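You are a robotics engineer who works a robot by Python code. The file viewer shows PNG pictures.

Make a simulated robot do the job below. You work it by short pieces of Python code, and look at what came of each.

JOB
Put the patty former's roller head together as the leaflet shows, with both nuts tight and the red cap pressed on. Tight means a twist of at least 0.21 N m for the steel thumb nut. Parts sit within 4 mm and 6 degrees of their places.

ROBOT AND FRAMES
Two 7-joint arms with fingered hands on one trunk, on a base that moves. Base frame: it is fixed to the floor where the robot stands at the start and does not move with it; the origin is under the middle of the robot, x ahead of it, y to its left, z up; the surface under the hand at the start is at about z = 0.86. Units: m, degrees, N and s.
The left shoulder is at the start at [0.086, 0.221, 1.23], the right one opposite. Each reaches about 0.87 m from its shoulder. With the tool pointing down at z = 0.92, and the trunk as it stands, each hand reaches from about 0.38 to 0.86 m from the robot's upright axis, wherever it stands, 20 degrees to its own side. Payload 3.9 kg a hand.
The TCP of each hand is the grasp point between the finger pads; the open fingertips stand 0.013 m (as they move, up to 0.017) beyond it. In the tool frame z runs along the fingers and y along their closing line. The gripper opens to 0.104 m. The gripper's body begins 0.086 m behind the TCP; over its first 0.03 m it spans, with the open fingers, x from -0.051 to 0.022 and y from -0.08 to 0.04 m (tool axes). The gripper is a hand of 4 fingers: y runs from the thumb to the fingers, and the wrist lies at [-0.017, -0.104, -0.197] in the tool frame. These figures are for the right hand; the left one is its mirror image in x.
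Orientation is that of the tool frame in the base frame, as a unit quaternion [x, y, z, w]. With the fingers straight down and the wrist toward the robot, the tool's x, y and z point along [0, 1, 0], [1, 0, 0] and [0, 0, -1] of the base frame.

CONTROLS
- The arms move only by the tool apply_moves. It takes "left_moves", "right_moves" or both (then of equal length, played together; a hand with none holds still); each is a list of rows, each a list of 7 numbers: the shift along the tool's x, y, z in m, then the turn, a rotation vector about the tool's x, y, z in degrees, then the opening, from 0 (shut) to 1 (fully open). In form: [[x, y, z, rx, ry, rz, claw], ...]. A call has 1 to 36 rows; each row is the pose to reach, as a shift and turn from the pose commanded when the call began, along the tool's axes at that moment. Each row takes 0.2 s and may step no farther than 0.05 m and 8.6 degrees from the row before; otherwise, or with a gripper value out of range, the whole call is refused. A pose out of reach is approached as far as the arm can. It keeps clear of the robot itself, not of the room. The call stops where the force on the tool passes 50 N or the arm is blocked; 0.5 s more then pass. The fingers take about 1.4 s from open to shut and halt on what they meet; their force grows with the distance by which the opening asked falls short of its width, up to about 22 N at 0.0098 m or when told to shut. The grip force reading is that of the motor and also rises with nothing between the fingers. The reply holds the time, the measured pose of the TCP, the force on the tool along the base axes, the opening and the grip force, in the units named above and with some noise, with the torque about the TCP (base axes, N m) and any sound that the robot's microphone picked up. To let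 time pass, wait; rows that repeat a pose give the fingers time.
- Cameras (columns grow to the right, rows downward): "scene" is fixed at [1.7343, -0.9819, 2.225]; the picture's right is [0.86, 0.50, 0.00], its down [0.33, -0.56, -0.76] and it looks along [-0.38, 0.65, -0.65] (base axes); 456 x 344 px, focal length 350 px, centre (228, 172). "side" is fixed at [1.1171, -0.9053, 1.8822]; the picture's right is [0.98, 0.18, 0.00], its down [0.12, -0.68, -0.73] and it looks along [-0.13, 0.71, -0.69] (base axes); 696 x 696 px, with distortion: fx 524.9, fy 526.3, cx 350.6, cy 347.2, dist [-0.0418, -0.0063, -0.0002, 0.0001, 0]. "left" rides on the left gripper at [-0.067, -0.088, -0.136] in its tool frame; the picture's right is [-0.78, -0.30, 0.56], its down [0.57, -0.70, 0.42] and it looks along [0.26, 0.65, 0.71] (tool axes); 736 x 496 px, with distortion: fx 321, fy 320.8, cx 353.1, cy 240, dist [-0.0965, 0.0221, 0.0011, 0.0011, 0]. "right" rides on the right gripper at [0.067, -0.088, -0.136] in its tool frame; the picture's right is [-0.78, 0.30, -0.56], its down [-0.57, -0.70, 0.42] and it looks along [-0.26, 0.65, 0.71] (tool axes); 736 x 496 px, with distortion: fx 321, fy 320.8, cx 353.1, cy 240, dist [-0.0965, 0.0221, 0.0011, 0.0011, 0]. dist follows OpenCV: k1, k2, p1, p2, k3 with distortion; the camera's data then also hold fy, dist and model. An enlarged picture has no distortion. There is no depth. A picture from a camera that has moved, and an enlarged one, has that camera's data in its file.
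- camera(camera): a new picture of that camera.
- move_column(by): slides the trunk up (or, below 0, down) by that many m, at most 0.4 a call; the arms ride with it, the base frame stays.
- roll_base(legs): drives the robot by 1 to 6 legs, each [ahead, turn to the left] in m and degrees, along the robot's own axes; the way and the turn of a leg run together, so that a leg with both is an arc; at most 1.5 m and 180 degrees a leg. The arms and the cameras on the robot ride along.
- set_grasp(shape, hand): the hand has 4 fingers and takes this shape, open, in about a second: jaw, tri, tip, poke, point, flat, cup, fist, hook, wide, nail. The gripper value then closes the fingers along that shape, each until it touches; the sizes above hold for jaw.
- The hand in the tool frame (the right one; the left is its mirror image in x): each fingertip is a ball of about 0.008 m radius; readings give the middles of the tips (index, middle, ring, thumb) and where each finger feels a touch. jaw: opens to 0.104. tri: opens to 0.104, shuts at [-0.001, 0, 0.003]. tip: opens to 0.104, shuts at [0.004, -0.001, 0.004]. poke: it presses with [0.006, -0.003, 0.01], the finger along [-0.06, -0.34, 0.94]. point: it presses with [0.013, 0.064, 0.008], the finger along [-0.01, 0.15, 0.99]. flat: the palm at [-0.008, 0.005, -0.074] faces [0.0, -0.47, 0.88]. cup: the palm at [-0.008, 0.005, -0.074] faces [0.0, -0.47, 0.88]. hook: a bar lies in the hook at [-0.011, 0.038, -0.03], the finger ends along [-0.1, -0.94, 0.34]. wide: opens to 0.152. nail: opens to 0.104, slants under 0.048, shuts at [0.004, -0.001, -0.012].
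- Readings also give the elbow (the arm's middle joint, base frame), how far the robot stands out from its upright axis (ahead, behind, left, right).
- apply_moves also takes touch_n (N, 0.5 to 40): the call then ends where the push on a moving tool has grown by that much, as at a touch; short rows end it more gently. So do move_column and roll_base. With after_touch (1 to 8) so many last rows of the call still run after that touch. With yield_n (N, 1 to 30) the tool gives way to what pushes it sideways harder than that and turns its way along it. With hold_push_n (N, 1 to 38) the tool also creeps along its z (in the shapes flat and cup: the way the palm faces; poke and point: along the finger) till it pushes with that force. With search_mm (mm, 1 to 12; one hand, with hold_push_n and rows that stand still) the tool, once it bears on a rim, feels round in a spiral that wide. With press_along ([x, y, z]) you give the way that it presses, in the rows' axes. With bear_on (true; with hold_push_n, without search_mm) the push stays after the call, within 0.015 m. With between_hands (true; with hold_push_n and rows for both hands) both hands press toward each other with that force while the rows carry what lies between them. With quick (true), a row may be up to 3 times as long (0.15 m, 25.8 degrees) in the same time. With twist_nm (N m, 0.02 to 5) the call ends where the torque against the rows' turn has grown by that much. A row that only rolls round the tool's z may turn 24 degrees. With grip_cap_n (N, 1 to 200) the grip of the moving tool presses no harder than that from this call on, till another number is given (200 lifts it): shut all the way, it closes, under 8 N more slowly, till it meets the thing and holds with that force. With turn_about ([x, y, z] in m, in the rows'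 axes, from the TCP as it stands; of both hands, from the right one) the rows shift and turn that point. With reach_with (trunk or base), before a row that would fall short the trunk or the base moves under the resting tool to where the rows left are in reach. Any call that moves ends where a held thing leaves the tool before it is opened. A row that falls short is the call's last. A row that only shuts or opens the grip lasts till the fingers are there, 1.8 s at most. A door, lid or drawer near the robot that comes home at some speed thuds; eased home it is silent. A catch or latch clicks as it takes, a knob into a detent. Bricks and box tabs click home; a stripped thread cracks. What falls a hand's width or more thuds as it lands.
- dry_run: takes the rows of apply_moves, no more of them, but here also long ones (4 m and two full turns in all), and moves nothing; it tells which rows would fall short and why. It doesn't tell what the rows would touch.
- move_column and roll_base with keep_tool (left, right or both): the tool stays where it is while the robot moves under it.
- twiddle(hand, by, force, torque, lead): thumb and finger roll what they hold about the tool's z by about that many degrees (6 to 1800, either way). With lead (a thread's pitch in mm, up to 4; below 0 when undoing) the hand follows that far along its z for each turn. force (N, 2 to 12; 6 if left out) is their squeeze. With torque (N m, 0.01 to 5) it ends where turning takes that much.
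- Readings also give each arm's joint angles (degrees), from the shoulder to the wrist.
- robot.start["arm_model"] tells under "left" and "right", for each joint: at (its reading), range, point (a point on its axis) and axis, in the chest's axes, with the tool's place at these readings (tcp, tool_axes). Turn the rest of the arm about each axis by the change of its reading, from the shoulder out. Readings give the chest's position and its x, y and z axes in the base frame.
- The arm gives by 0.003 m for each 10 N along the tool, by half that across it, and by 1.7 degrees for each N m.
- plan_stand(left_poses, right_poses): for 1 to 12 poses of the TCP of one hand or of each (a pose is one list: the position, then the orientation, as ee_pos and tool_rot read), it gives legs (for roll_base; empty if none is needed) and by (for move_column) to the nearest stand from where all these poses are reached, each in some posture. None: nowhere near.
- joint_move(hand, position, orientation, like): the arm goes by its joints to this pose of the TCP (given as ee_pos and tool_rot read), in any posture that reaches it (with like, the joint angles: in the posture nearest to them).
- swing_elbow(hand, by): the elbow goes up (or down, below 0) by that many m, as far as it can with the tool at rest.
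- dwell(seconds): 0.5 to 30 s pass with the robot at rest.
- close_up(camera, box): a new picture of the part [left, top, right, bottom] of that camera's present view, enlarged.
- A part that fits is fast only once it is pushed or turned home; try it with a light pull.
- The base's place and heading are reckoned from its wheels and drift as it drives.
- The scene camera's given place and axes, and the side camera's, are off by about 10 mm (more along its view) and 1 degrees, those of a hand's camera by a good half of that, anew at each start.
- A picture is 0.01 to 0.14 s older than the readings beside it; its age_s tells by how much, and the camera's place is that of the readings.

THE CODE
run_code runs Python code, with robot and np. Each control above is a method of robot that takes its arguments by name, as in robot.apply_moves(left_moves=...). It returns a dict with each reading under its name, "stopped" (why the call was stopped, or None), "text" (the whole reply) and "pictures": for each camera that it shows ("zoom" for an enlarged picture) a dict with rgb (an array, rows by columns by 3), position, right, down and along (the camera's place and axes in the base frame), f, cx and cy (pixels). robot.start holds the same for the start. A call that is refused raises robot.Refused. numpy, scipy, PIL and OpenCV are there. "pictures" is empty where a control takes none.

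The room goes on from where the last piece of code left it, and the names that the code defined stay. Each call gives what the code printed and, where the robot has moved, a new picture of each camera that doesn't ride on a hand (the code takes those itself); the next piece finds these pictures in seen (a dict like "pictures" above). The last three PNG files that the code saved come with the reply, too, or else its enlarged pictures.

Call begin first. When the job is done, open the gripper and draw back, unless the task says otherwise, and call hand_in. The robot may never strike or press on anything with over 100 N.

Request:
begin()

```text
The code runs in /workdir/runs/start0.
clock: 0.0
left_ee_pos: [0.5626, 0.2292, 1.1915]
left_tool_rot: [0.707, 0.707, 0.0, 0.001]
left_force: [0.3, 0.1, 0.1]
left_torque: [-0.01, 0.01, -0.01]
left_gripper_width: 0.1037
left_grasp_force: 0.0
left_shape: jaw
left_fingertips: [[-0.0122, 0.0593, 0.0027], [0.0113, 0.0605, 0.0043], [0.0349, 0.0598, -0.0008], [0.0007, -0.0607, 0.0008]]
left_joint angles: [53.3, 74.2, -25.9, 123.3, 69.1, -91.6, 53.8]
left_elbow: [0.2371, 0.4693, 1.2216]
right_ee_pos: [0.5981, -0.1699, 1.1159]
right_tool_rot: [0.707, 0.707, 0.0, 0.0]
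right_force: [0.2, -0.8, -0.2]
right_torque: [-0.02, 0.0, 0.01]
right_gripper_width: 0.1035
right_grasp_force: 0.0
right_shape: jaw
right_fingertips: [[0.0116, 0.0586, 0.0024], [-0.0114, 0.0602, 0.0035], [-0.0352, 0.0593, -0.0001], [-0.0003, -0.0596, 0.0012]]
right_joint angles: [58.8, 63.2, -33.2, 100.3, -119.0, 85.5, -139.4]
right_elbow: [0.2821, -0.435, 1.2053]
trunk travel left (down, up): [-0.675, 0.265]
robot x, y, heading: [-0.0008, -0.0026, -0.0]
stands out: [0.676, 0.235, 0.544, 0.512]
chest position: [0.0005, -0.0009, 1.222]
chest axes: [[1.0, 0.0, -0.0002], [0.0, 1.0, 0.0], [0.0002, 0.0, 1.0]]
at 0 s; pictures: scene, side
```

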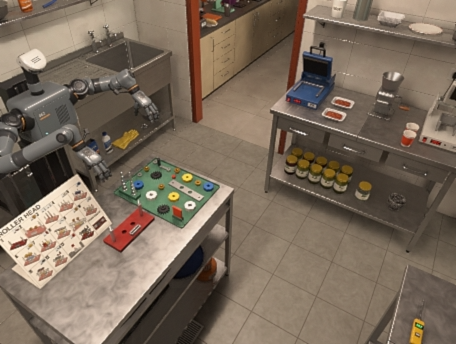

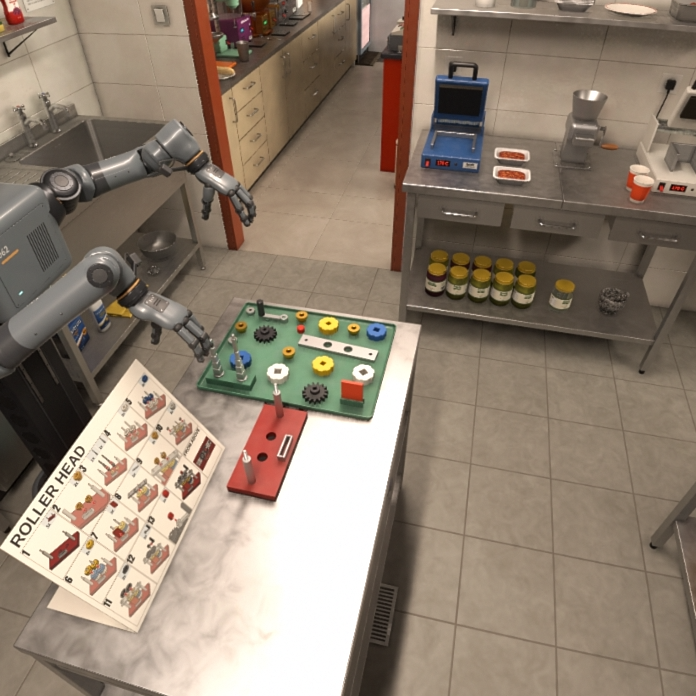

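```python
import numpy as np, time
from PIL import Image
print(robot.start.keys())
print(robot.start['arm_model'])
r=robot.close_up(camera='side',box=[0,350,240,640])
print(r.keys()); print({k:(v if k!='rgb' else v.shape) for k,v in r['pictures']['zoom'].items()})
Image.fromarray(r['pictures']['zoom']['rgb']).save('a.png')
r=robot.close_up(camera='side',box=[190,280,410,510])
Image.fromarray(r['pictures']['zoom']['rgb']).save('b.png')
r=robot.close_up(camera='scene',box=[0,170,120,295])
Image.fromarray(r['pictures']['zoom']['rgb']).save('c.png')
```

```text
dict_keys(['stopped', 'text', 'clock', 'left_ee_pos', 'left_tool_rot', 'left_force', 'left_torque', 'left_gripper_width', 'left_grasp_force', 'left_shape', 'left_fingertips', 'left_joint angles', 'left_elbow', 'right_ee_pos', 'right_tool_rot', 'right_force', 'right_torque', 'right_gripper_width', 'right_grasp_force', 'right_shape', 'right_fingertips', 'right_joint angles', 'right_elbow', 'trunk travel left (down, up)', 'robot x, y, heading', 'stands out', 'chest position', 'chest axes', 'pictures', 'arm_model'])
{'left': {'at': [53.25, 74.18, -25.89, 123.34, 69.06, -91.55, 53.84], 'range': [[-66.0, 170.0], [-23.0, 147.0], [-147.0, 147.0], [2.0, 144.0], [-164.0, 164.0], [-115.0, 115.0], [-172.0, 172.0]], 'point': [[0.0698, 0.1535, 0.0001], [0.0862, 0.2206, 0.008], [0.1241, 0.2984, 0.0025], [0.2372, 0.4689, 0.0018], [0.3113, 0.3971, 0.048], [0.4564, 0.2464, 0.1653], [0.4895, 0.2464, 0.1213]], 'axis': [[0.0001, -0.9553, -0.2955], [0.5981, -0.2368, 0.7656], [-0.4365, -0.8975, 0.0634], [0.3434, -0.2313, -0.9102], [-0.4548, 0.807, -0.3767], [-0.6447, -0.5901, -0.4859], [-0.6019, 0.0, 0.7986]], 'slides': [False, False, False, False, False, False, False], 'tcp': [0.5608, 0.2296, -0.0313], 'tool_axes': [[0.0, 1.0, 0.0], [1.0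, 0.0, 0.0001], [0.0001, 0.0, -1.0]]}, 'right': {'at': [58.82, 63.17, -33.23, 100.3, -119.02, 85.54, -139.44], 'range': [[-66.0, 170.0], [-23.0, 147.0], [-147.0, 147.0], [2.0, 144.0], [-164.0, 164.0], [-115.0, 115.0], [-172.0, 172.0]], 'point': [[0.0698, -0.1536, 0.0001], [0.0873, -0.2201, 0.0095], [0.1389, -0.289, -0.0018], [0.2822, -0.4342, -0.0171], [0.3748, -0.384, 0.024], [0.4937, -0.1869, 0.0912], [0.5268, -0.1869, 0.0473]], 'axis': [[-0.0001, -0.9553, 0.2955], [-0.5175, -0.2528, -0.8175], [0.5945, -0.7933, -0.131], [-0.2312, -0.3247, 0.9171], [0.6514, 0.6485, 0.3938], [-0.5198, 0.7595, -0.3911], [0.6018, 0.0006, -0.7987]], 'slides': [False, False, False, False, False, False, False], 'tcp': [0.5982, -0.17, -0.1054], 'tool_axes': [[-0.0005, 1.0, 0.0003], [1.0, 0.0005, -0.0001], [-0.0001, 0.0003, -1.0]]}}
dict_keys(['stopped', 'text', '2.31 times; it has an f, cx and cy of its own', 'pictures'])
{'position': array([ 1.1171, -0.9053,  1.8822]), 'right': array([0.9835, 0.181 , 0.    ]), 'down': array([ 0.1246, -0.6773, -0.7251]), 'along': array([-0.1312,  0.7131, -0.6887]), 'f': 1213.5, 'cx': 855.2, 'cy': -6.6, 'age_s': 0.017, 'rgb': (696, 696, 3)}
at 0 s; pictures: a.png, b.png, c.png
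```

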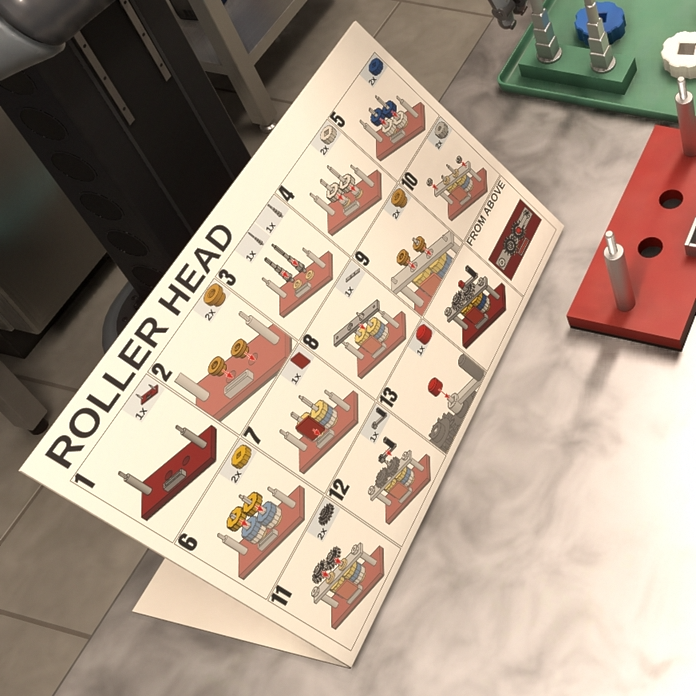

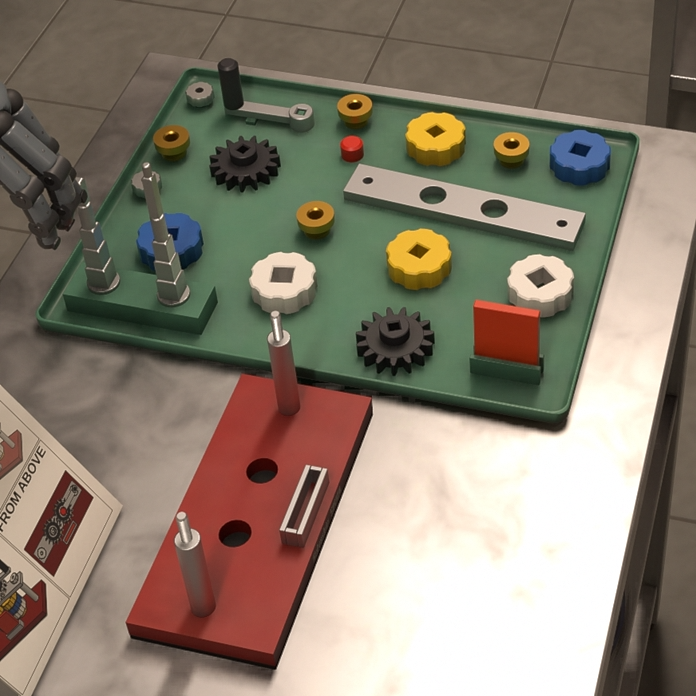

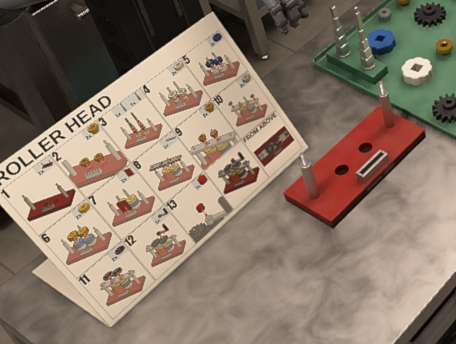

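```python
import cv2
def zoom(cam,box):
    r=robot.close_up(camera=cam,box=[float(b) for b in box]); return r['pictures']['zoom']
def save(a,n): Image.fromarray(np.ascontiguousarray(a)).save(n)
def ray(p,uv):
    uv=np.array(uv,float)
    if 'dist' in p and p.get('dist') is not None:
        K=np.array([[p['f'],0,p['cx']],[0,p.get('fy',p['f']),p['cy']],[0,0,1]])
        n=cv2.undistortPointsIter(uv.reshape(1,1,2),K,np.array(p['dist'],float),None,None,(3,50,1e-9)).ravel()
    else: n=np.array([(uv[0]-p['cx'])/p['f'],(uv[1]-p['cy'])/p['f']])
    d=n[0]*np.array(p['right'])+n[1]*np.array(p['down'])+np.array(p['along'])
    return d/np.linalg.norm(d)
def proj(p,X):
    X=np.atleast_2d(np.array(X,float))-p['position']
    c=np.stack([X@p['right'],X@p['down'],X@p['along']],1)
    x=c[:,0]/c[:,2];y=c[:,1]/c[:,2]
    if 'dist' in p and p.get('dist') is not None:
        k1,k2,p1,p2,k3=p['dist'];r2=x*x+y*y;s=1+k1*r2+k2*r2*r2+k3*r2**3
        x,y=x*s+2*p1*x*y+p2*(r2+2*x*x), y*s+p1*(r2+2*y*y)+2*p2*x*y
    return np.stack([p['cx']+p['f']*x,p['cy']+p.get('fy',p['f'])*y],1)
def onz(p,uv,z):
    d=ray(p,uv); o=np.array(p['position']); return o+d*(z-o[2])/d[2]
def tri(obs):
    A=np.zeros((3,3));b=np.zeros(3)
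    for p,uv in obs:
        d=ray(p,uv);M=np.eye(3)-np.outer(d,d);A+=M;b+=M@p['position']
    return np.linalg.solve(A,b)
z0=zoom('side',[0,350,240,640])
side0=robot.start['pictures']['side']; scene0=robot.start['pictures']['scene']
print({k:v for k,v in side0.items() if k!='rgb'})
# leaflet corners in z0 : TL, TR, BR, BL
cor=np.array([[19,468],[355,21],[565,229],[352,667]],float)
rays=np.array([ray(z0,c) for c in cor])
W,H=2100,1500
dst=np.array([[0,0],[W,0],[W,H],[0,H]],np.float32)
out=np.zeros((H,W,3),np.float32);wt=np.zeros((H,W),np.float32)
for bx in [0,60,120]:
  for by in [350,410,470,530]:
    z=zoom('side',[bx,by,bx+116,by+116])
    uv=proj(z,z['position']+rays).astype(np.float32)
    Hm=cv2.getPerspectiveTransform(uv,dst)
    im=cv2.warpPerspective(z['rgb'],Hm,(W,H),flags=cv2.INTER_CUBIC).astype(np.float32)
    m=np.zeros(z['rgb'].shape[:2],np.float32);m[6:-6,6:-6]=1
    m=cv2.warpPerspective(m,Hm,(W,H))
    out+=im*m[...,None];wt+=m
leaf=(out/np.maximum(wt,1e-3)[...,None]).clip(0,255).astype(np.uint8)
save(leaf[200:680],'a.png');save(leaf[620:1070],'b.png');save(leaf[1020:],'c.png')
```

```text
{'position': array([ 1.1171, -0.9053,  1.8822]), 'right': array([0.9835, 0.181 , 0.    ]), 'down': array([ 0.1246, -0.6773, -0.7251]), 'along': array([-0.1312,  0.7131, -0.6887]), 'f': 524.9, 'cx': 350.6, 'cy': 347.2, 'fy': 526.3, 'dist': array([-0.0418, -0.0063, -0.0002,  0.0001,  0.    ]), 'model': 'radial', 'age_s': 0.017}
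at 0 s; pictures: none, as the robot has not moved
```

View /workdir/runs/start0/a.png

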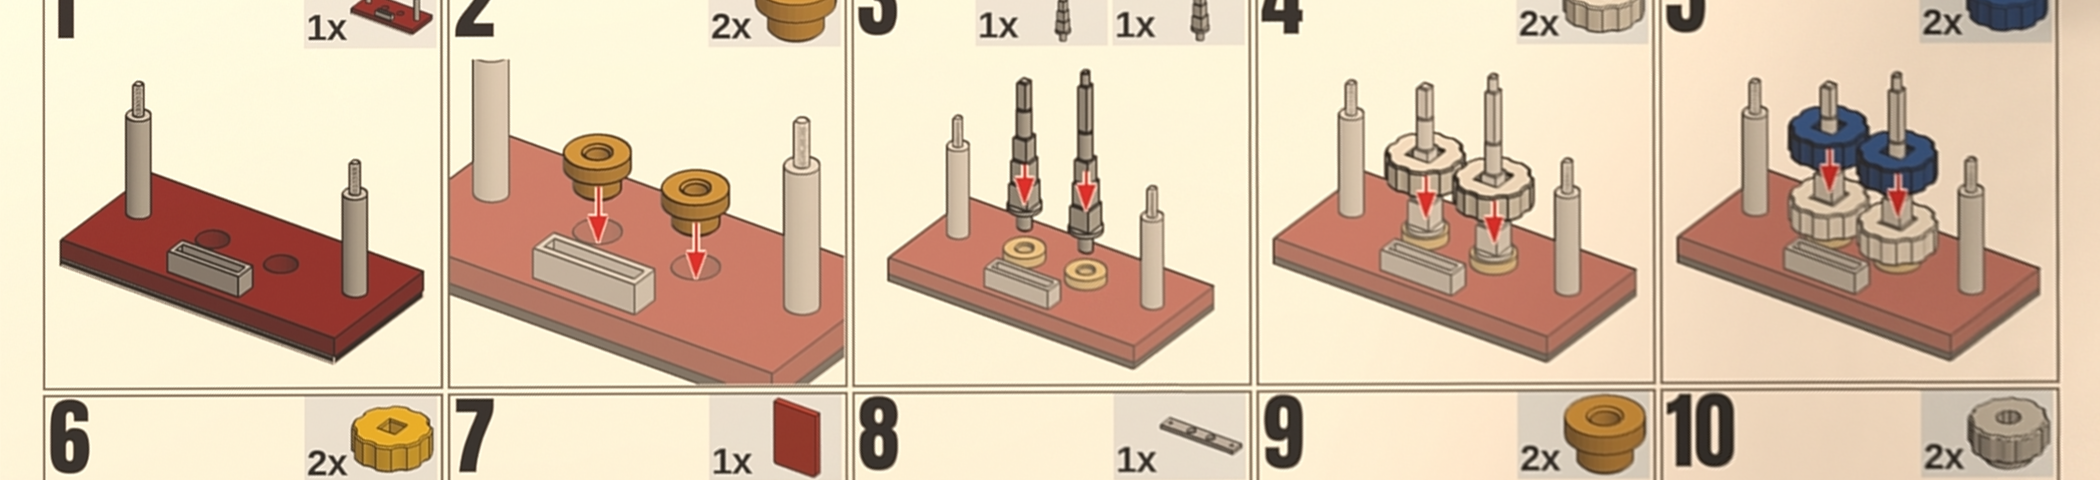

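View /workdir/runs/start0/b.png

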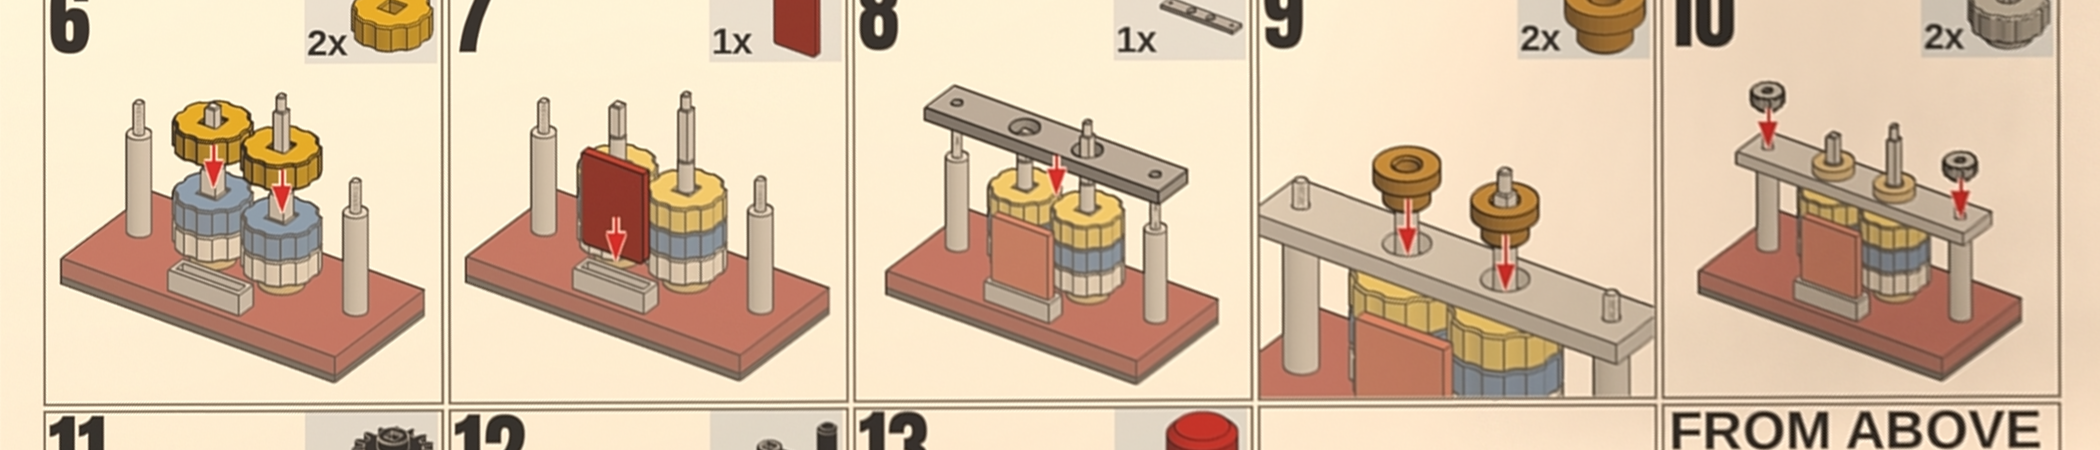

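View /workdir/runs/start0/c.png

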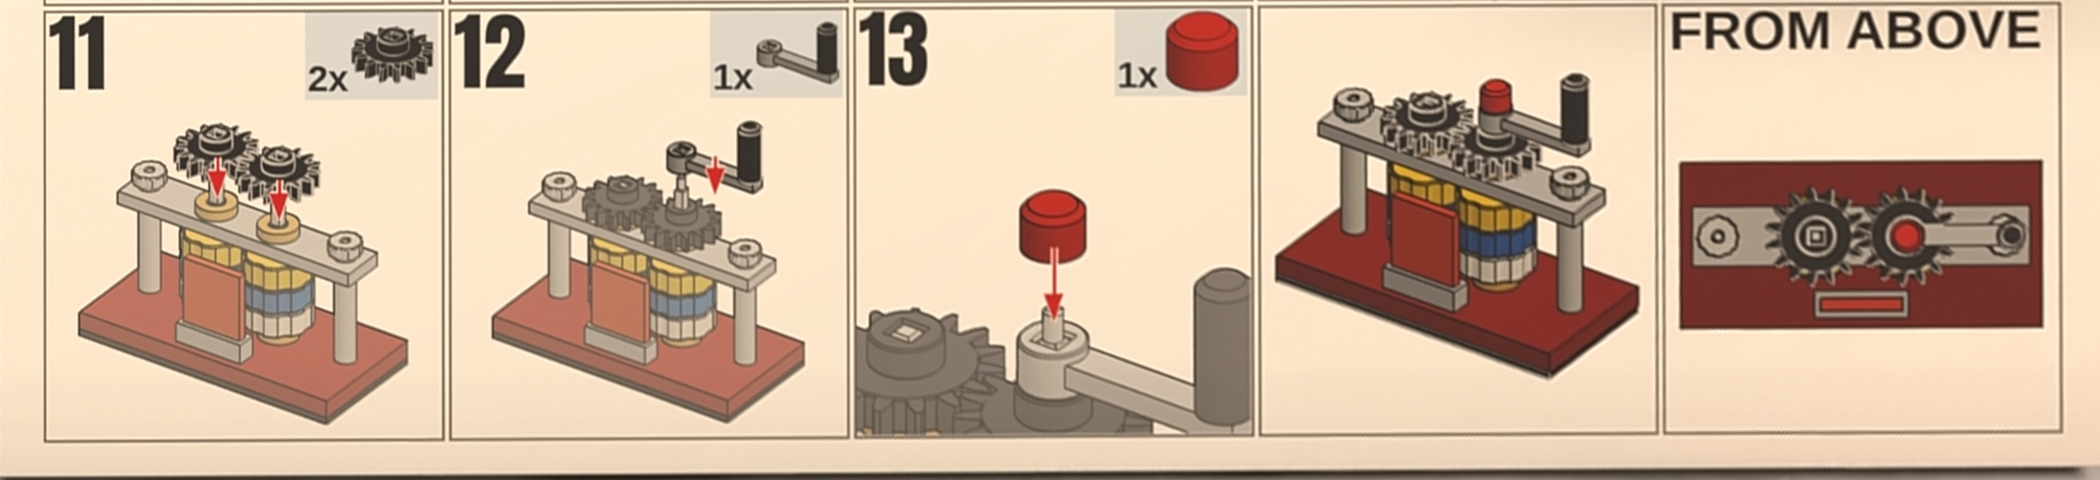

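```python
_n=[0]
def show(a,tag='p'):
    _n[0]+=1; fn=f'{tag}{_n[0]:04d}.png'; save(a,fn); return fn
def cam(c):
    r=robot.camera(camera=c); return r['pictures'][c]
r=robot.camera(camera='left'); print(r['text']); pl=r['pictures']['left']
pr=cam('right')
show(pl['rgb']);show(pr['rgb'])
print({k:v for k,v in pl.items() if k!='rgb'});print({k:v for k,v in pr.items() if k!='rgb'})
zb=zoom('side',[190,280,410,510])
for n,uv in dict(trayFL=(39,325),trayFR=(566,421),trayBR=(638,135),trayBL=(186,70),b1=(128,637),b2=(276,668),b3=(372,410)).items(): print(n,onz(zb,uv,0.86).round(3))
```

```text
taken
{'position': array([0.4726, 0.1624, 1.3276]), 'right': array([-0.2969, -0.7761, -0.5565]), 'down': array([-0.7022,  0.5724, -0.4234]), 'along': array([ 0.647 ,  0.265 , -0.7149]), 'f': 321.0, 'cx': 353.1, 'cy': 240.0, 'fy': 320.8, 'dist': array([-0.0965,  0.0221,  0.0011,  0.0011,  0.    ]), 'model': 'radial', 'age_s': 0.043}
{'position': array([ 0.5097, -0.1028,  1.2531]), 'right': array([ 0.2962, -0.7759,  0.557 ]), 'down': array([-0.701 , -0.5727, -0.425 ]), 'along': array([ 0.6487, -0.2646, -0.7136]), 'f': 321.0, 'cx': 353.1, 'cy': 240.0, 'fy': 320.8, 'dist': array([-0.0965,  0.0221,  0.0011,  0.0011,  0.    ]), 'model': 'radial', 'age_s': 0.025}
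trayFL [ 0.555 -0.071  0.86 ]
trayFR [ 1.021 -0.093  0.86 ]
trayBR [1.036 0.272 0.86 ]
trayBL [0.567 0.289 0.86 ]
b1 [ 0.738 -0.348  0.86 ]
b2 [ 0.851 -0.352  0.86 ]
b3 [ 0.862 -0.111  0.86 ]
at 0 s; pictures: p0001.png, p0002.png
```

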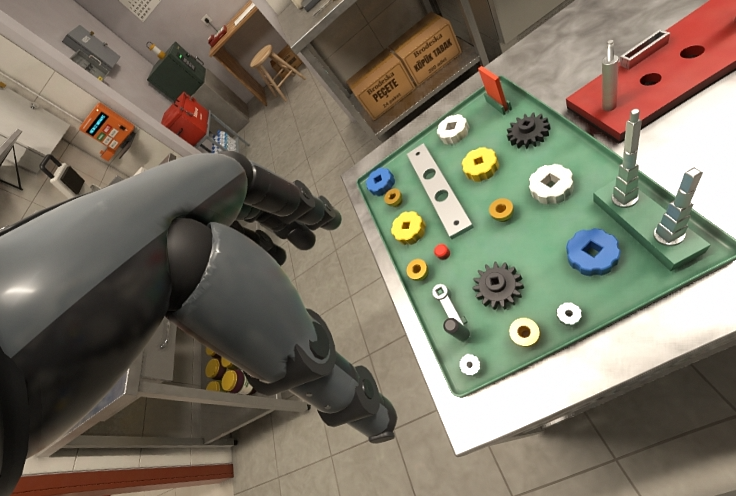

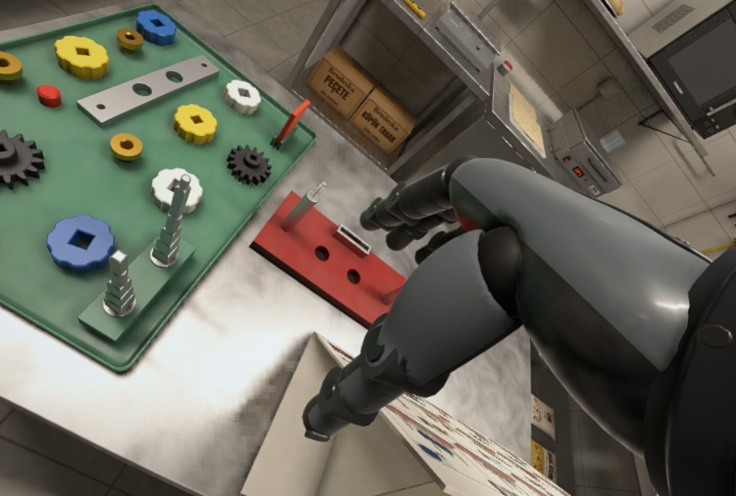

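```python
from scipy.spatial.transform import Rotation as Rot
np.set_printoptions(precision=4,suppress=True,linewidth=160)
S=dict(robot.start)
def upd(r):
    global S
    for k,v in r.items():
        if k!='pictures': S[k]=v
    return r
def dwell(s=0.5): return upd(robot.dwell(seconds=s))
L=[]
for i in range(8):
    r=dwell(); L.append(np.r_[r['left_ee_pos'],r['left_tool_rot'],r['left_force']])
L=np.array(L);print(L);print(L.std(0)); print(r['text'])
for i in range(3):
    p=cam('left');print(p['position'],p['along'])
zs=zoom('scene',[0,170,120,295]); z0=zoom('side',[0,350,240,640])
for n,a,b in [('TR',(355,21),(213,13)),('BR',(565,229),(309,151)),('BL',(352,667),(110,326)),('rearfoot',(132,611),(31,272))]:
    print(n,tri([(z0,a),(zs,b)]))
print('table', onz(side0,(237,298),0.86),onz(side0,(421,325),0.86),onz(side0,(15,648),0.86))
```

```text
[[ 0.5626  0.2293  1.1915  0.707   0.707   0.      0.001  -0.3    -0.3    -0.7   ]
 [ 0.5626  0.2293  1.1915  0.707   0.707   0.      0.001  -0.3    -0.1     0.    ]
 [ 0.5626  0.2292  1.1915  0.707   0.707   0.      0.001  -0.5     0.1     0.    ]
 [ 0.5626  0.2292  1.1915  0.707   0.707   0.      0.001   0.2    -0.6    -0.6   ]
 [ 0.5626  0.2292  1.1915  0.707   0.707   0.      0.001   0.1     0.1     0.6   ]
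 [ 0.5626  0.2292  1.1915  0.707   0.707   0.      0.001  -0.2     0.7    -0.7   ]
 [ 0.5626  0.2292  1.1915  0.707   0.707   0.      0.001  -0.1     0.3     0.4   ]
 [ 0.5626  0.2292  1.1915  0.707   0.707   0.      0.001  -0.2     0.      0.    ]]
[0.     0.     0.     0.     0.     0.     0.     0.2118 0.3631 0.4657]
clock: 4.1
left_ee_pos: [0.5626, 0.2292, 1.1915]
left_tool_rot: [0.707, 0.707, 0.0, 0.001]
left_force: [-0.2, 0.0, 0.0]
left_mean force: [-0.07, -0.08, 0.06]
left_torque: [0.0, -0.01, 0.0]
left_gripper_width: 0.1037
left_grasp_force: 0.0
left_shape: jaw
left_fingertips: [[-0.0122, 0.0593, 0.0027], [0.0113, 0.0605, 0.0043], [0.0349, 0.0598, -0.0008], [0.0007, -0.0607, 0.0008]]
left_joint angles: [53.3, 74.2, -25.9, 123.3, 69.1, -91.6, 53.8]
left_elbow: [0.2371, 0.4693, 1.2216]
right_ee_pos: [0.5981, -0.1699, 1.1159]
right_tool_rot: [0.707, 0.707, 0.0, 0.0]
right_force: [0.2, -0.1, -0.5]
right_mean force: [0.23, -0.14, -0.17]
right_torque: [0.03, 0.04, -0.02]
right_gripper_width: 0.1035
right_grasp_force: 0.0
right_shape: jaw
right_fingertips: [[0.0116, 0.0586, 0.0024], [-0.0114, 0.0602, 0.0035], [-0.0352, 0.0593, -0.0001], [-0.0003, -0.0596, 0.0012]]
right_joint angles: [58.8, 63.2, -33.2, 100.3, -119.0, 85.5, -139.4]
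right_elbow: [0.2821, -0.435, 1.2053]
trunk travel left (down, up): [-0.675, 0.265]
robot x, y, heading: [-0.0008, -0.0026, -0.0]
stands out: [0.676, 0.235, 0.544, 0.512]
chest position: [0.0005, -0.0009, 1.222]
chest axes: [[1.0, 0.0, -0.0002], [0.0, 1.0, 0.0], [0.0002, 0.0, 1.0]]
[0.4726 0.1624 1.3276] [ 0.647   0.265  -0.7149]
[0.4726 0.1624 1.3276] [ 0.647   0.265  -0.7149]
[0.4726 0.1624 1.3276] [ 0.647   0.265  -0.7149]
TR [ 0.6467 -0.3553  1.266 ]
BR [ 0.761  -0.3458  1.0173]
BL [ 0.744  -0.7072  1.0116]
rearfoot [ 0.6082 -0.7146  1.0536]
table [0.5305 0.3088 0.86  ] [1.1102 0.2845 0.86  ] [ 0.4682 -0.7313  0.86  ]
at 4 s; pictures: scene, side, 032_zoom.png, 033_zoom.png
```

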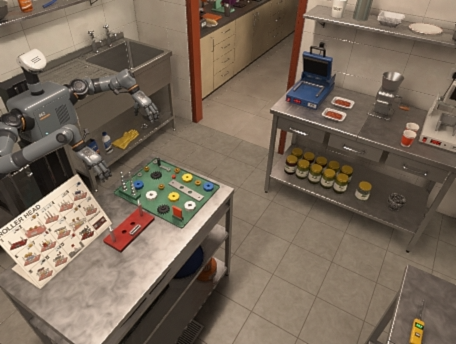

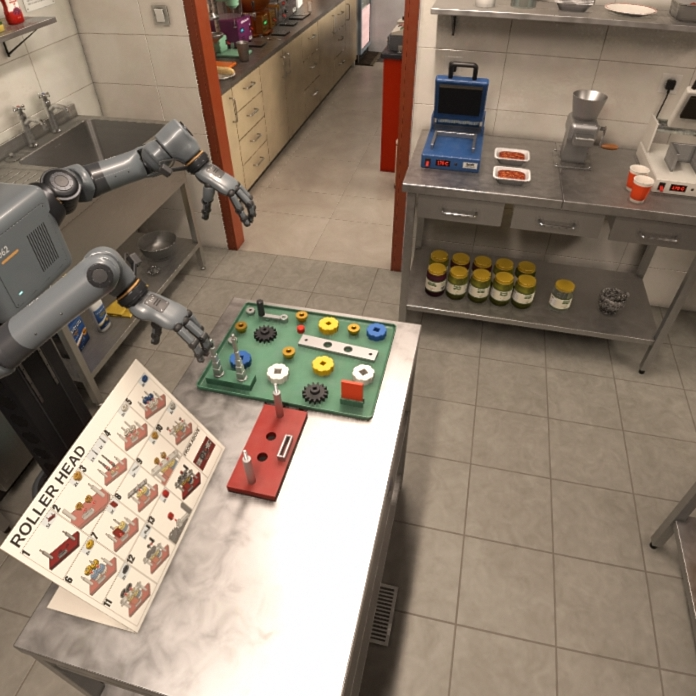

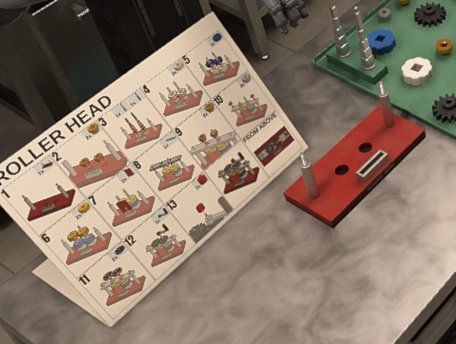

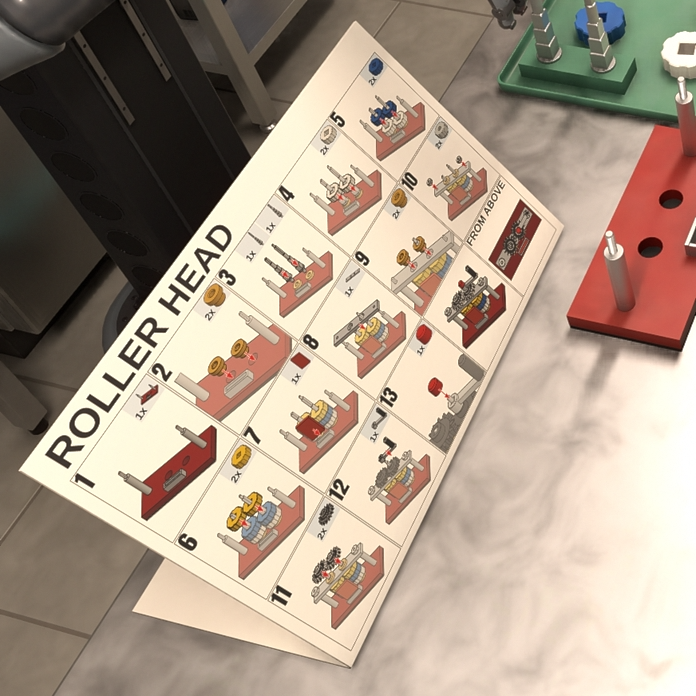

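```python
pts={'cap':dict(l=(441,251),r=(49,96),s=(352,146)),
 'hole+':dict(l=(651,80),r=(322,253),s=(262,470)),
 'hole-':dict(l=(693,52),r=(353,277),s=(235,533)),
 'posttop':dict(l=(611,43),r=(324,184),s=(275,314)),
 'blueNear':dict(l=(593,249),r=(80,240),s=(170,235)),
 'blueFar':dict(l=(380,179),r=(156,21),s=(581,150)),
 'longtop':dict(l=(636,112),r=(187,178),s=(148,165)),
 'shorttop':dict(l=(694,172),r=(119,257),s=(80,182)),
}
for n,d in pts.items():
    X=tri([(pl,d['l']),(pr,d['r'])]); X2=tri([(pl,d['l']),(zb,d['s'])])
    print(n,X,X2,proj(zb,X),d['s'],proj(pl,X),d['l'],proj(zs,X))
print('leaflet TR from right cam & side',tri([(pr,(315,333)),(z0,(355,21))]))
for n,a in [('BR',(565,229)),('BL',(352,667)),('rear',(132,611))]: print(n,onz(z0,a,0.86))
print({k:v for k,v in zs.items() if k!='rgb'})
```

```text
cap [0.7601 0.2001 0.8579] [0.7623 0.2021 0.8598] [[347.0074 150.8295]] (352, 146) [[441.1301 251.133 ]] (441, 251) [[511.0272  28.7262]]
hole+ [ 0.796  -0.2063  0.8685] [ 0.7919 -0.1983  0.8743] [[260.4455 485.4312]] (262, 470) [[650.0531  78.395 ]] (651, 80) [[396.3793 160.7177]]
hole- [ 0.7936 -0.2689  0.8681] [ 0.7892 -0.2591  0.8754] [[233.4186 551.9357]] (235, 533) [[692.3169  50.8113]] (693, 52) [[372.0721 183.9202]]
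posttop [ 0.7973 -0.1388  0.9838] [ 0.7954 -0.1336  0.9863] [[271.7588 323.6965]] (275, 314) [[610.3921  41.4269]] (611, 43) [[411.7864  93.5245]]
blueNear [0.6264 0.0347 0.8747] [0.6317 0.0379 0.8739] [[156.1608 238.8227]] (170, 235) [[592.6879 248.5815]] (593, 249) [[409.6908  47.4211]]
blueFar [0.9717 0.2213 0.8825] [0.9846 0.2252 0.8698] [[565.7893 143.6632]] (581, 150) [[379.2667 177.6307]] (380, 179) [[601.5115  48.9033]]
longtop [ 0.6596 -0.0397  1.0317] [ 0.664  -0.0368  1.0316] [[134.8187 169.3413]] (148, 165) [[635.6326 111.3947]] (636, 112) [[385.2156  15.9551]]
shorttop [ 0.5927 -0.0377  1.0008] [ 0.5986 -0.0345  1.0007] [[ 63.9071 185.6839]] (80, 182) [[694.3516 172.1864]] (694, 172) [[361.8557  15.8507]]
leaflet TR from right cam & side [ 0.5504 -0.1856  1.0998]
BR [ 0.6954 -0.2419  0.86  ]
BL [ 0.6769 -0.6598  0.86  ]
rear [ 0.4852 -0.6535  0.86  ]
{'position': array([ 1.7343, -0.9819,  2.225 ]), 'right': array([0.8639, 0.5037, 0.    ]), 'down': array([ 0.3287, -0.5638, -0.7576]), 'along': array([-0.3816,  0.6545, -0.6527]), 'f': 963.9, 'cx': 627.5, 'cy': 5.5, 'age_s': 0.026}
at 4 s; pictures: none, as the robot has not moved
```

```python
from scipy.optimize import least_squares
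AM=robot.start['arm_model']
def fk(hand,q,full=False):
    m=AM[hand]; R=np.eye(3); t=np.zeros(3); P=[]
    for i in range(7):
        a=np.array(m['axis'][i]);a/=np.linalg.norm(a);p=np.array(m['point'][i])
        P.append(R@p+t)
        Ri=Rot.from_rotvec(a*np.radians(q[i]-m['at'][i])).as_matrix()
        t=t+R@(p-Ri@p);R=R@Ri
    out=(R@np.array(m['tcp'])+t, R@np.array(m['tool_axes']).T)
    return out+(np.array(P),) if full else out
def Rdown(yaw):
    return Rot.from_euler('z',yaw,degrees=True).as_matrix()@np.array([[0,1,0],[1,0,0],[0,0,-1.]])
def ik(hand,p,R,q0=None,chest=None,hd=0):
    m=AM[hand]; lo,hi=np.array(m['range']).T
    if chest is None: chest=np.array(S['chest position']); Rc=np.array(S['chest axes']).T
    else: Rc=Rot.from_euler('z',hd,degrees=True).as_matrix()
    pc=Rc.T@(np.array(p)-chest); Rt=Rc.T@R
    if q0 is None: q0=np.array(S[hand+'_joint angles'])
    q0=np.clip(q0,lo+3.1,hi-3.1)
    def f(q):
        a,b=fk(hand,q); return np.r_[(a-pc)*1000,Rot.from_matrix(b@Rt.T).as_rotvec()*200,(q-q0)*0.002]
    s=least_squares(f,q0,bounds=(lo+3,hi-3)); e=f(s.x)
    return s.x,np.linalg.norm(e[:6])
targets={'holeP':(0.796,-0.2,0.89),'post-':(0.79,-0.33,0.98),'blueFar':(0.975,0.22,0.87),'scraper':(0.96,-0.04,0.92),'short':(0.595,-0.037,0.98),'nut':(0.59,0.25,0.87),'nut2':(0.59,0.11,0.87)}
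for ch,hd in [((0.15,0,1.222),0),((0.15,-0.15,1.222),0),((0.17,-0.1,1.222),-15)]:
    print(ch,hd)
    for n,p in targets.items():
        ok=[y for y in range(-120,91,15) if ik('left',p,Rdown(y),chest=np.array(ch),hd=hd)[1]<1]
        print('  ',n,ok)
```

```text
(0.15, 0, 1.222) 0
   holeP [-60, -45, -30, -15, 0, 15]
   post- []
   blueFar []
   scraper []
   short [-120, -105, -90, -75, -60, -45, -30, -15, 0, 15, 30, 45, 60, 90]
   nut [-120, -105, -90, -75, -60, -45, -30, -15, 0, 15, 30, 45, 60, 75, 90]
   nut2 [-120, -105, -90, -75, -60, -45, -30, -15, 0, 15, 30, 45, 60]
(0.15, -0.15, 1.222) 0
   holeP [-105, -90, -75, -60, -45, -30, -15, 0, 15, 30, 45, 60]
   post- [-90, -75, -60, -45, -30, -15, 0, 15, 30]
   blueFar []
   scraper [-15, 0, 15]
   short [-120, -105, -90, -75, -60, -45, -30, -15, 0, 15, 30, 45, 60]
   nut [-120, -105, -90, -75, -60, -45, -30, -15, 0, 15, 30, 45, 60, 75, 90]
   nut2 [-120, -105, -90, -75, -60, -45, -30, -15, 0, 15, 30, 45, 60, 75, 90]
(0.17, -0.1, 1.222) -15
   holeP [-120, -105, -90, -75, -60, -45, -30, -15, 0, 15, 30, 45, 60, 75, 90]
   post- [-120, -105, -90, -75, -60, -45, -30, -15, 0, 15, 30, 45]
   blueFar [-30, -15, 0, 15, 30, 45, 60, 75]
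   scraper [-60, -45, -30, -15, 0, 15, 30, 45, 60]
   short [-120, -105, -90, 15, 90]
   nut [-120, -105, -90, -75, -60, -45, -30, -15, 0, 15, 30, 75, 90]
   nut2 [-120, -105, -90, -75, -60, -45, -30, -15, 15, 30, 45]
at 4 s; pictures: none, as the robot has not moved
```

```python
CL={'left':1.0,'right':1.0}
def pose(h='left'):
    return np.array(S[h+'_ee_pos'],float),Rot.from_quat(S[h+'_tool_rot']).as_matrix()
def rows_to(h,p=None,R=None,claw=None,step=0.03,rstep=6,n=None,hold=0):
    p0,R0=pose(h)
    d=np.zeros(3) if p is None else R0.T@(np.array(p,float)-p0)
    rv=np.zeros(3) if R is None else np.degrees(Rot.from_matrix(R0.T@R).as_rotvec())
    if n is None: n=int(max(1,np.ceil(np.linalg.norm(d)/step),np.ceil(np.linalg.norm(rv)/rstep)))
    c=CL[h] if claw is None else claw
    rows=[[*(d*k/n),*(rv*k/n),c] for k in range(1,n+1)]
    rows+= [rows[-1]]*hold
    return [[float(x) for x in r] for r in rows]
def act(h,rows,**kw):
    r=upd(robot.apply_moves(**{h+'_moves':rows},**kw)); CL[h]=rows[-1][6]
    if r['stopped']: print('STOPPED:',r['stopped'])
    for k in r:
        if 'sound' in k or 'heard' in k: print(k,r[k])
    return r
def move(p=None,R=None,h='left',claw=None,step=0.03,rstep=6,hold=0,**kw):
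    rows=rows_to(h,p,R,claw,step,rstep,hold=hold)
    while len(rows)>36:
        r=act(h,rows[:30],**kw)
        if r['stopped']: return r
        rows=rows_to(h,p,R,claw,step,rstep,hold=hold)
    return act(h,rows,**kw)
def st(h='left'):
    p,R=pose(h); e=Rot.from_matrix(R@Rdown(0).T).as_euler('ZYX',degrees=True)
    print(h,'p',p,'ypr',e.round(2),'F',S[h+'_force'],'T',S[h+'_torque'],'w',S[h+'_gripper_width'],'g',S[h+'_grasp_force'],'q',S[h+'_joint angles'])
p,R=pose('right')
r=move(p+[0,0,0.2],h='right'); print(r['text']); print(r['pictures'].keys()); st('right')
```

```text
clock: 6.0
left_ee_pos: [0.5628, 0.2291, 1.1912]
left_tool_rot: [0.707, 0.707, 0.0, 0.001]
left_force: [1.0, -0.2, 0.2]
left_torque: [0.0, 0.03, 0.03]
left_gripper_width: 0.1037
left_grasp_force: 0.0
left_shape: jaw
left_fingertips: [[-0.0122, 0.0593, 0.0027], [0.0113, 0.0605, 0.0043], [0.0349, 0.0598, -0.0008], [0.0007, -0.0607, 0.0008]]
left_joint angles: [53.4, 74.1, -25.9, 123.2, 69.1, -91.7, 53.8]
left_elbow: [0.238, 0.4694, 1.2222]
right_ee_pos: [0.5997, -0.1716, 1.3166]
right_tool_rot: [0.707, 0.707, -0.001, 0.0]
right_force: [-0.6, -0.1, -0.6]
right_torque: [0.0, 0.0, -0.02]
right_gripper_width: 0.1035
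right_grasp_force: 0.0
right_shape: jaw
right_fingertips: [[0.0116, 0.0586, 0.0024], [-0.0114, 0.0602, 0.0035], [-0.0355, 0.0594, 0.0005], [-0.0003, -0.0596, 0.0012]]
right_joint angles: [86.3, 60.1, -33.8, 80.3, -111.1, 101.6, -149.0]
right_elbow: [0.3166, -0.3898, 1.3027]
right joints allow a turn about the tool's z of: [100.0, -20.0]
trunk travel left (down, up): [-0.675, 0.265]
robot x, y, heading: [-0.0008, -0.0026, -0.0]
stands out: [0.677, 0.235, 0.543, 0.47]
chest position: [0.0004, -0.0002, 1.221]
chest axes: [[1.0, 0.0, -0.0002], [0.0, 1.0, 0.0001], [0.0002, -0.0001, 1.0]]
dict_keys([])
right p [ 0.5997 -0.1716  1.3166] ypr [-0.    0.08 -0.08] F [-0.6, -0.1, -0.6] T [0.0, 0.0, -0.02] w 0.1035 g 0.0 q [86.3, 60.1, -33.8, 80.3, -111.1, 101.6, -149.0]
at 6 s; pictures: scene, side
```

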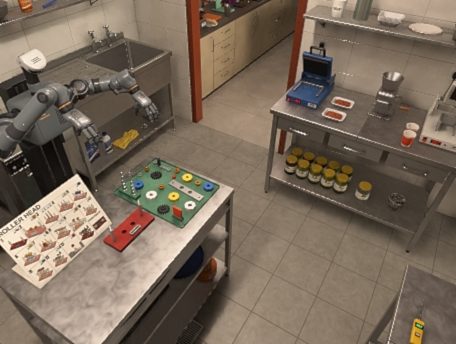

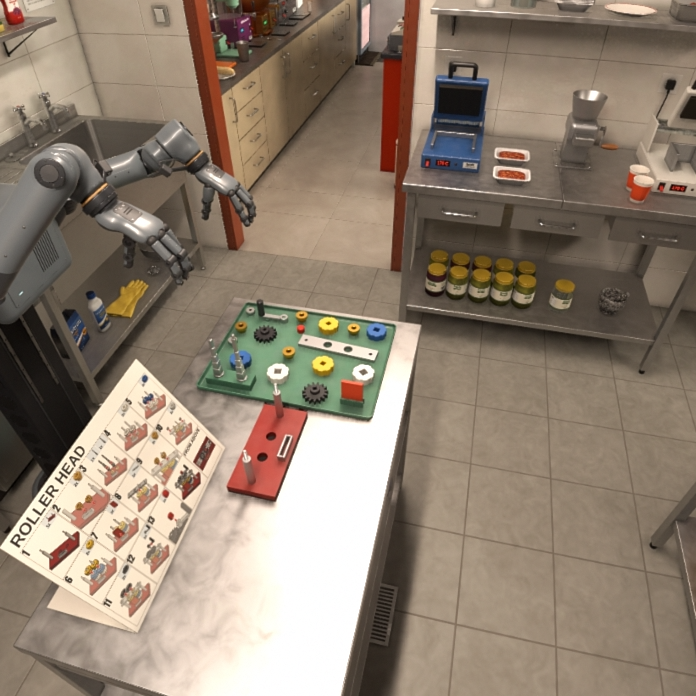

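```python
def camtool(h):
    pc=cam(h); p,R=pose(h)
    return R.T@(pc['position']-p), R.T@np.stack([pc['right'],pc['down'],pc['along']],1)
dwell()
CT={h:camtool(h) for h in ['left','right']}; print(CT)
R=Rot.from_euler('y',55,degrees=True).as_matrix()@Rdown(0)
p=np.array([0.45,0.25,1.15])
print(robot.dry_run(left_moves=rows_to('left',p,R))['text'])
```

```text
{'left': (array([-0.067 , -0.0897, -0.1361]), array([[-0.7753,  0.5729,  0.266 ],
       [-0.2977, -0.7029,  0.646 ],
       [ 0.5571,  0.4216,  0.7154]])), 'right': (array([ 0.0662, -0.0878, -0.1355]), array([[-0.7741, -0.5747, -0.2657],
       [ 0.2978, -0.7008,  0.6482],
       [-0.5586,  0.4226,  0.7136]]))}
every row is in reach
left fingertips at the last pose, as now bent (base frame): [[0.48, 0.238, 1.099], [0.479, 0.261, 1.098], [0.483, 0.285, 1.1], [0.413, 0.25, 1.198]]
at 6 s; pictures: scene, side
```

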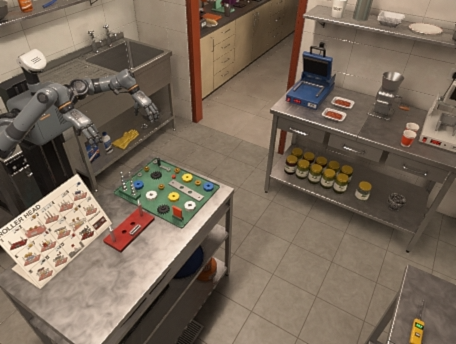

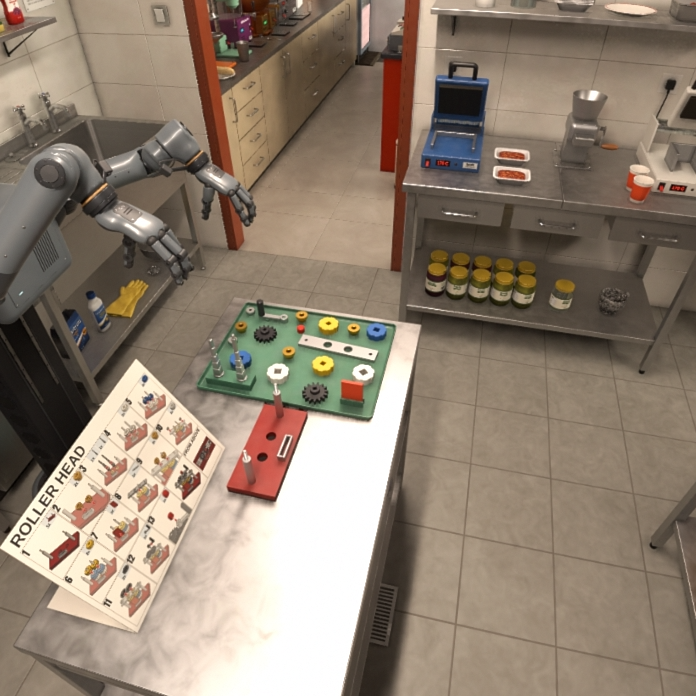

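```python
r=move(p,R); st()
pc=cam('left'); show(pc['rgb']); print(camtool('left'))
```

```text
left p [0.4468 0.2506 1.1478] ypr [ 0.   55.31  0.  ] F [-0.1, -0.4, 0.1] T [-0.02, 0.0, -0.01] w 0.1037 g 0.0 q [81.2, 78.4, -61.0, 105.2, 118.2, -111.6, 50.4]
(array([-0.0678, -0.0898, -0.1372]), array([[-0.7772,  0.571 ,  0.2645],
       [-0.2954, -0.7022,  0.6479],
       [ 0.5557,  0.4254,  0.7144]]))
at 9 s; pictures: scene, side, p0003.png
```

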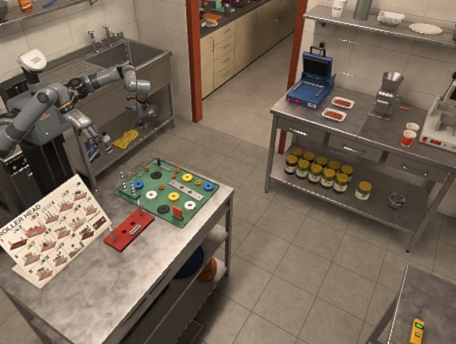

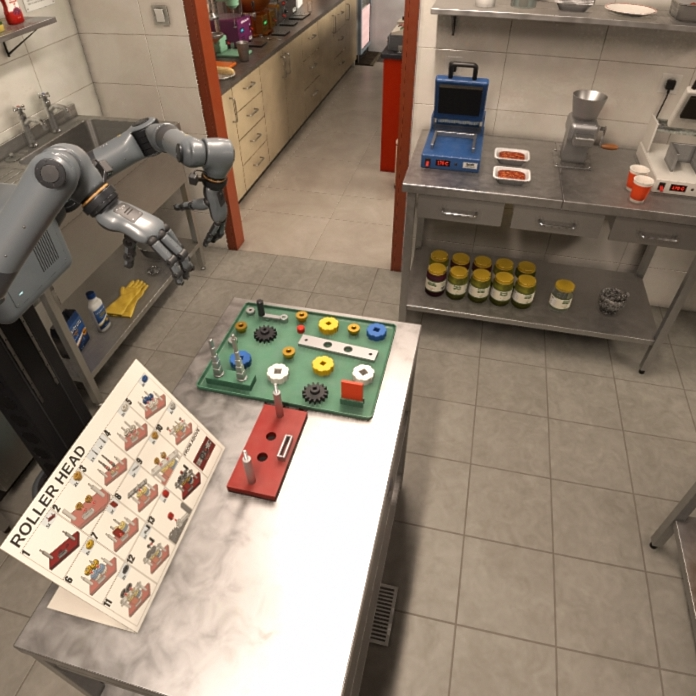

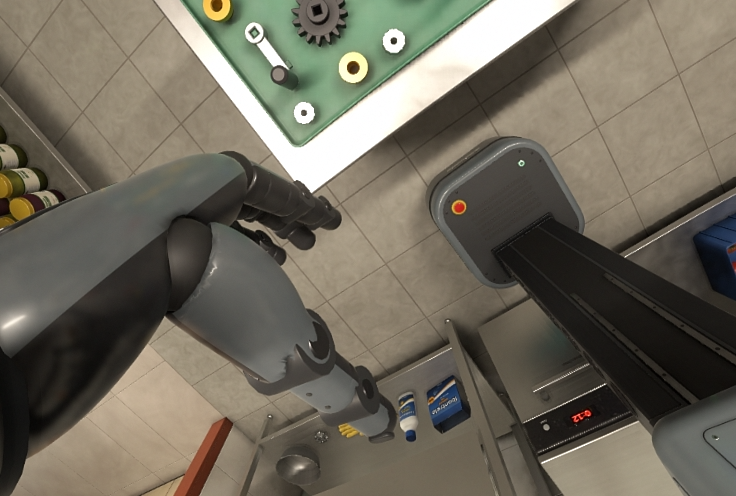

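```python
for uv in [(311,193),(450,96),(578,2)]: print('edge',onz(pc,uv,0.86))
for uv in [(432,195),(440,178),(495,139),(530,138),(549,155),(584,215),(487,284)]: print('base',onz(pc,uv,0.25),onz(pc,uv,0.3))
for ch,hd in [((0.2,-0.12,1.222),0),((0.19,-0.10,1.222),-8),((0.18,-0.05,1.222),-20)]:
    print(ch,hd)
    for n,p in targets.items():
        ok=[y for y in range(-120,91,15) if ik('left',p,Rdown(y),q0=np.array(AM['left']['at']),chest=np.array(ch),hd=hd)[1]<1]
        print('  ',n,ok)
```

```text
edge [0.4968 0.3098 0.86  ]
edge [0.4825 0.0881 0.86  ]
edge [ 0.4782 -0.0927  0.86  ]
base [0.2292 0.1738 0.25  ] [0.2425 0.1742 0.3   ]
base [0.2596 0.1217 0.25  ] [0.2714 0.1246 0.3   ]
base [ 0.2565 -0.0828  0.25  ] [ 0.2685 -0.0702  0.3   ]
base [ 0.1931 -0.1718  0.25  ] [ 0.2081 -0.1549  0.3   ]
base [ 0.1111 -0.1942  0.25  ] [ 0.13   -0.1762  0.3   ]
base [-0.1364 -0.1956  0.25  ] [-0.1057 -0.1776  0.3   ]
base [-0.1598  0.1991  0.25  ] [-0.128   0.1984  0.3   ]
(0.2, -0.12, 1.222) 0
   holeP [-120, -105, -90, -75, -60, -45, -30, -15, 0, 15, 30, 45, 60, 75]
   post- [-105, -90, -75, -60, -45, -30, -15, 0, 15, 30]
   blueFar [-15, 0, 15, 30, 45, 60]
   scraper [-45, -30, -15, 0, 15, 30, 45]
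   short [-120, -105, -90, -75, -45, -15, 0, 15, 60, 90]
   nut [-120, -105, -90, -75, -60, -45, -30, -15, 0, 15, 30, 45, 60, 75, 90]
   nut2 [-120, -105, -90, -75, -60, -45, -30, -15, 0, 15, 30, 45, 60, 75]
(0.19, -0.1, 1.222) -8
   holeP [-120, -105, -90, -75, -60, -45, -30, -15, 0, 15, 30, 45, 60, 75, 90]
   post- [-105, -90, -75, -60, -45, -30, -15, 0, 15, 30, 45]
   blueFar [-30, -15, 0, 15, 30, 45, 60]
   scraper [-60, -45, -30, -15, 0, 15, 30, 45, 60]
   short [-120, -105, -90, 0, 15, 90]
   nut [-120, -105, -90, -75, -60, -45, -30, -15, 0, 15, 30, 45, 60, 75, 90]
   nut2 [-120, -105, -90, -75, -60, -45, -30, 15, 30, 45]
(0.18, -0.05, 1.222) -20
   holeP [-120, -105, -90, -75, -60, -45, -30, -15, 0, 15, 30, 45, 60, 75, 90]
   post- [-120, -105, -90, -75, -60, -45, -30, -15, 0, 15, 30, 45]
   blueFar [-45, -30, -15, 0, 15, 30, 45, 60, 75, 90]
   scraper [-75, -60, -45, -30, -15, 0, 15, 30, 45, 60]
   short [-120, -105, 0, 90]
   nut [-120, -105, -90, -75, -60, -45, -30, -15, 0, 15, 60, 75, 90]
   nut2 [-120, -105, -90, -75, -60, -45, -30, 30, 45, 60]
at 9 s; pictures: none, as the robot has not moved
```

```python
print(onz(pc,(447,322),0),onz(pc,(480,325),0),onz(pc,(640,247),0.2))
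r=move(np.array([0.56,0.25,1.22]),Rdown(0)); st()
r=upd(robot.roll_base(legs=[[0,-26.5],[0.188,0],[0,14.5]])); print(r['text'])
```

```text
[-0.3801  0.4534  0.    ] [-0.4873  0.3388  0.    ] [-0.4066 -0.3297  0.2   ]
left p [0.5611 0.2511 1.222 ] ypr [-0.16 -0.08  0.08] F [-0.4, 0.5, 0.1] T [0.01, 0.0, 0.0] w 0.1037 g 0.1 q [78.4, 91.2, -52.4, 121.9, 83.9, -77.7, 53.0]
clock: 15.5
left_ee_pos: [0.7687, 0.053, 1.2212]
left_tool_rot: [0.774, 0.634, 0.003, 0.002]
left_force: [-0.6, 0.2, -0.5]
left_torque: [-0.05, -0.04, 0.03]
left_gripper_width: 0.1037
left_grasp_force: 0.0
left_shape: jaw
left_fingertips: [[-0.0122, 0.0593, 0.0027], [0.0113, 0.0605, 0.0043], [0.0349, 0.0598, -0.0008], [0.0007, -0.0607, 0.0008]]
left_joint angles: [78.1, 91.4, -52.3, 122.2, 83.4, -77.4, 53.2]
left_elbow: [0.4535, 0.348, 1.3143]
right_ee_pos: [0.7247, -0.3683, 1.3164]
right_tool_rot: [0.773, 0.635, 0.0, 0.0]
right_force: [0.4, -0.8, 0.1]
right_torque: [-0.01, 0.01, -0.01]
right_gripper_width: 0.1037
right_grasp_force: 0.0
right_shape: jaw
right_fingertips: [[0.0116, 0.0586, 0.0024], [-0.0114, 0.0602, 0.0035], [-0.0355, 0.0594, 0.0005], [-0.0003, -0.0596, 0.0012]]
right_joint angles: [86.5, 60.4, -34.3, 80.3, -110.7, 101.3, -148.8]
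right_elbow: [0.4016, -0.5277, 1.3065]
trunk travel left (down, up): [-0.674, 0.266]
robot x, y, heading: [0.1695, -0.0855, -11.1]
stands out: [0.677, 0.242, 0.551, 0.469]
chest position: [0.1691, -0.082, 1.2216]
chest axes: [[0.9808, -0.1951, 0.0006], [0.1951, 0.9808, -0.0009], [-0.0004, 0.001, 1.0]]
at 16 s; pictures: scene, side
```

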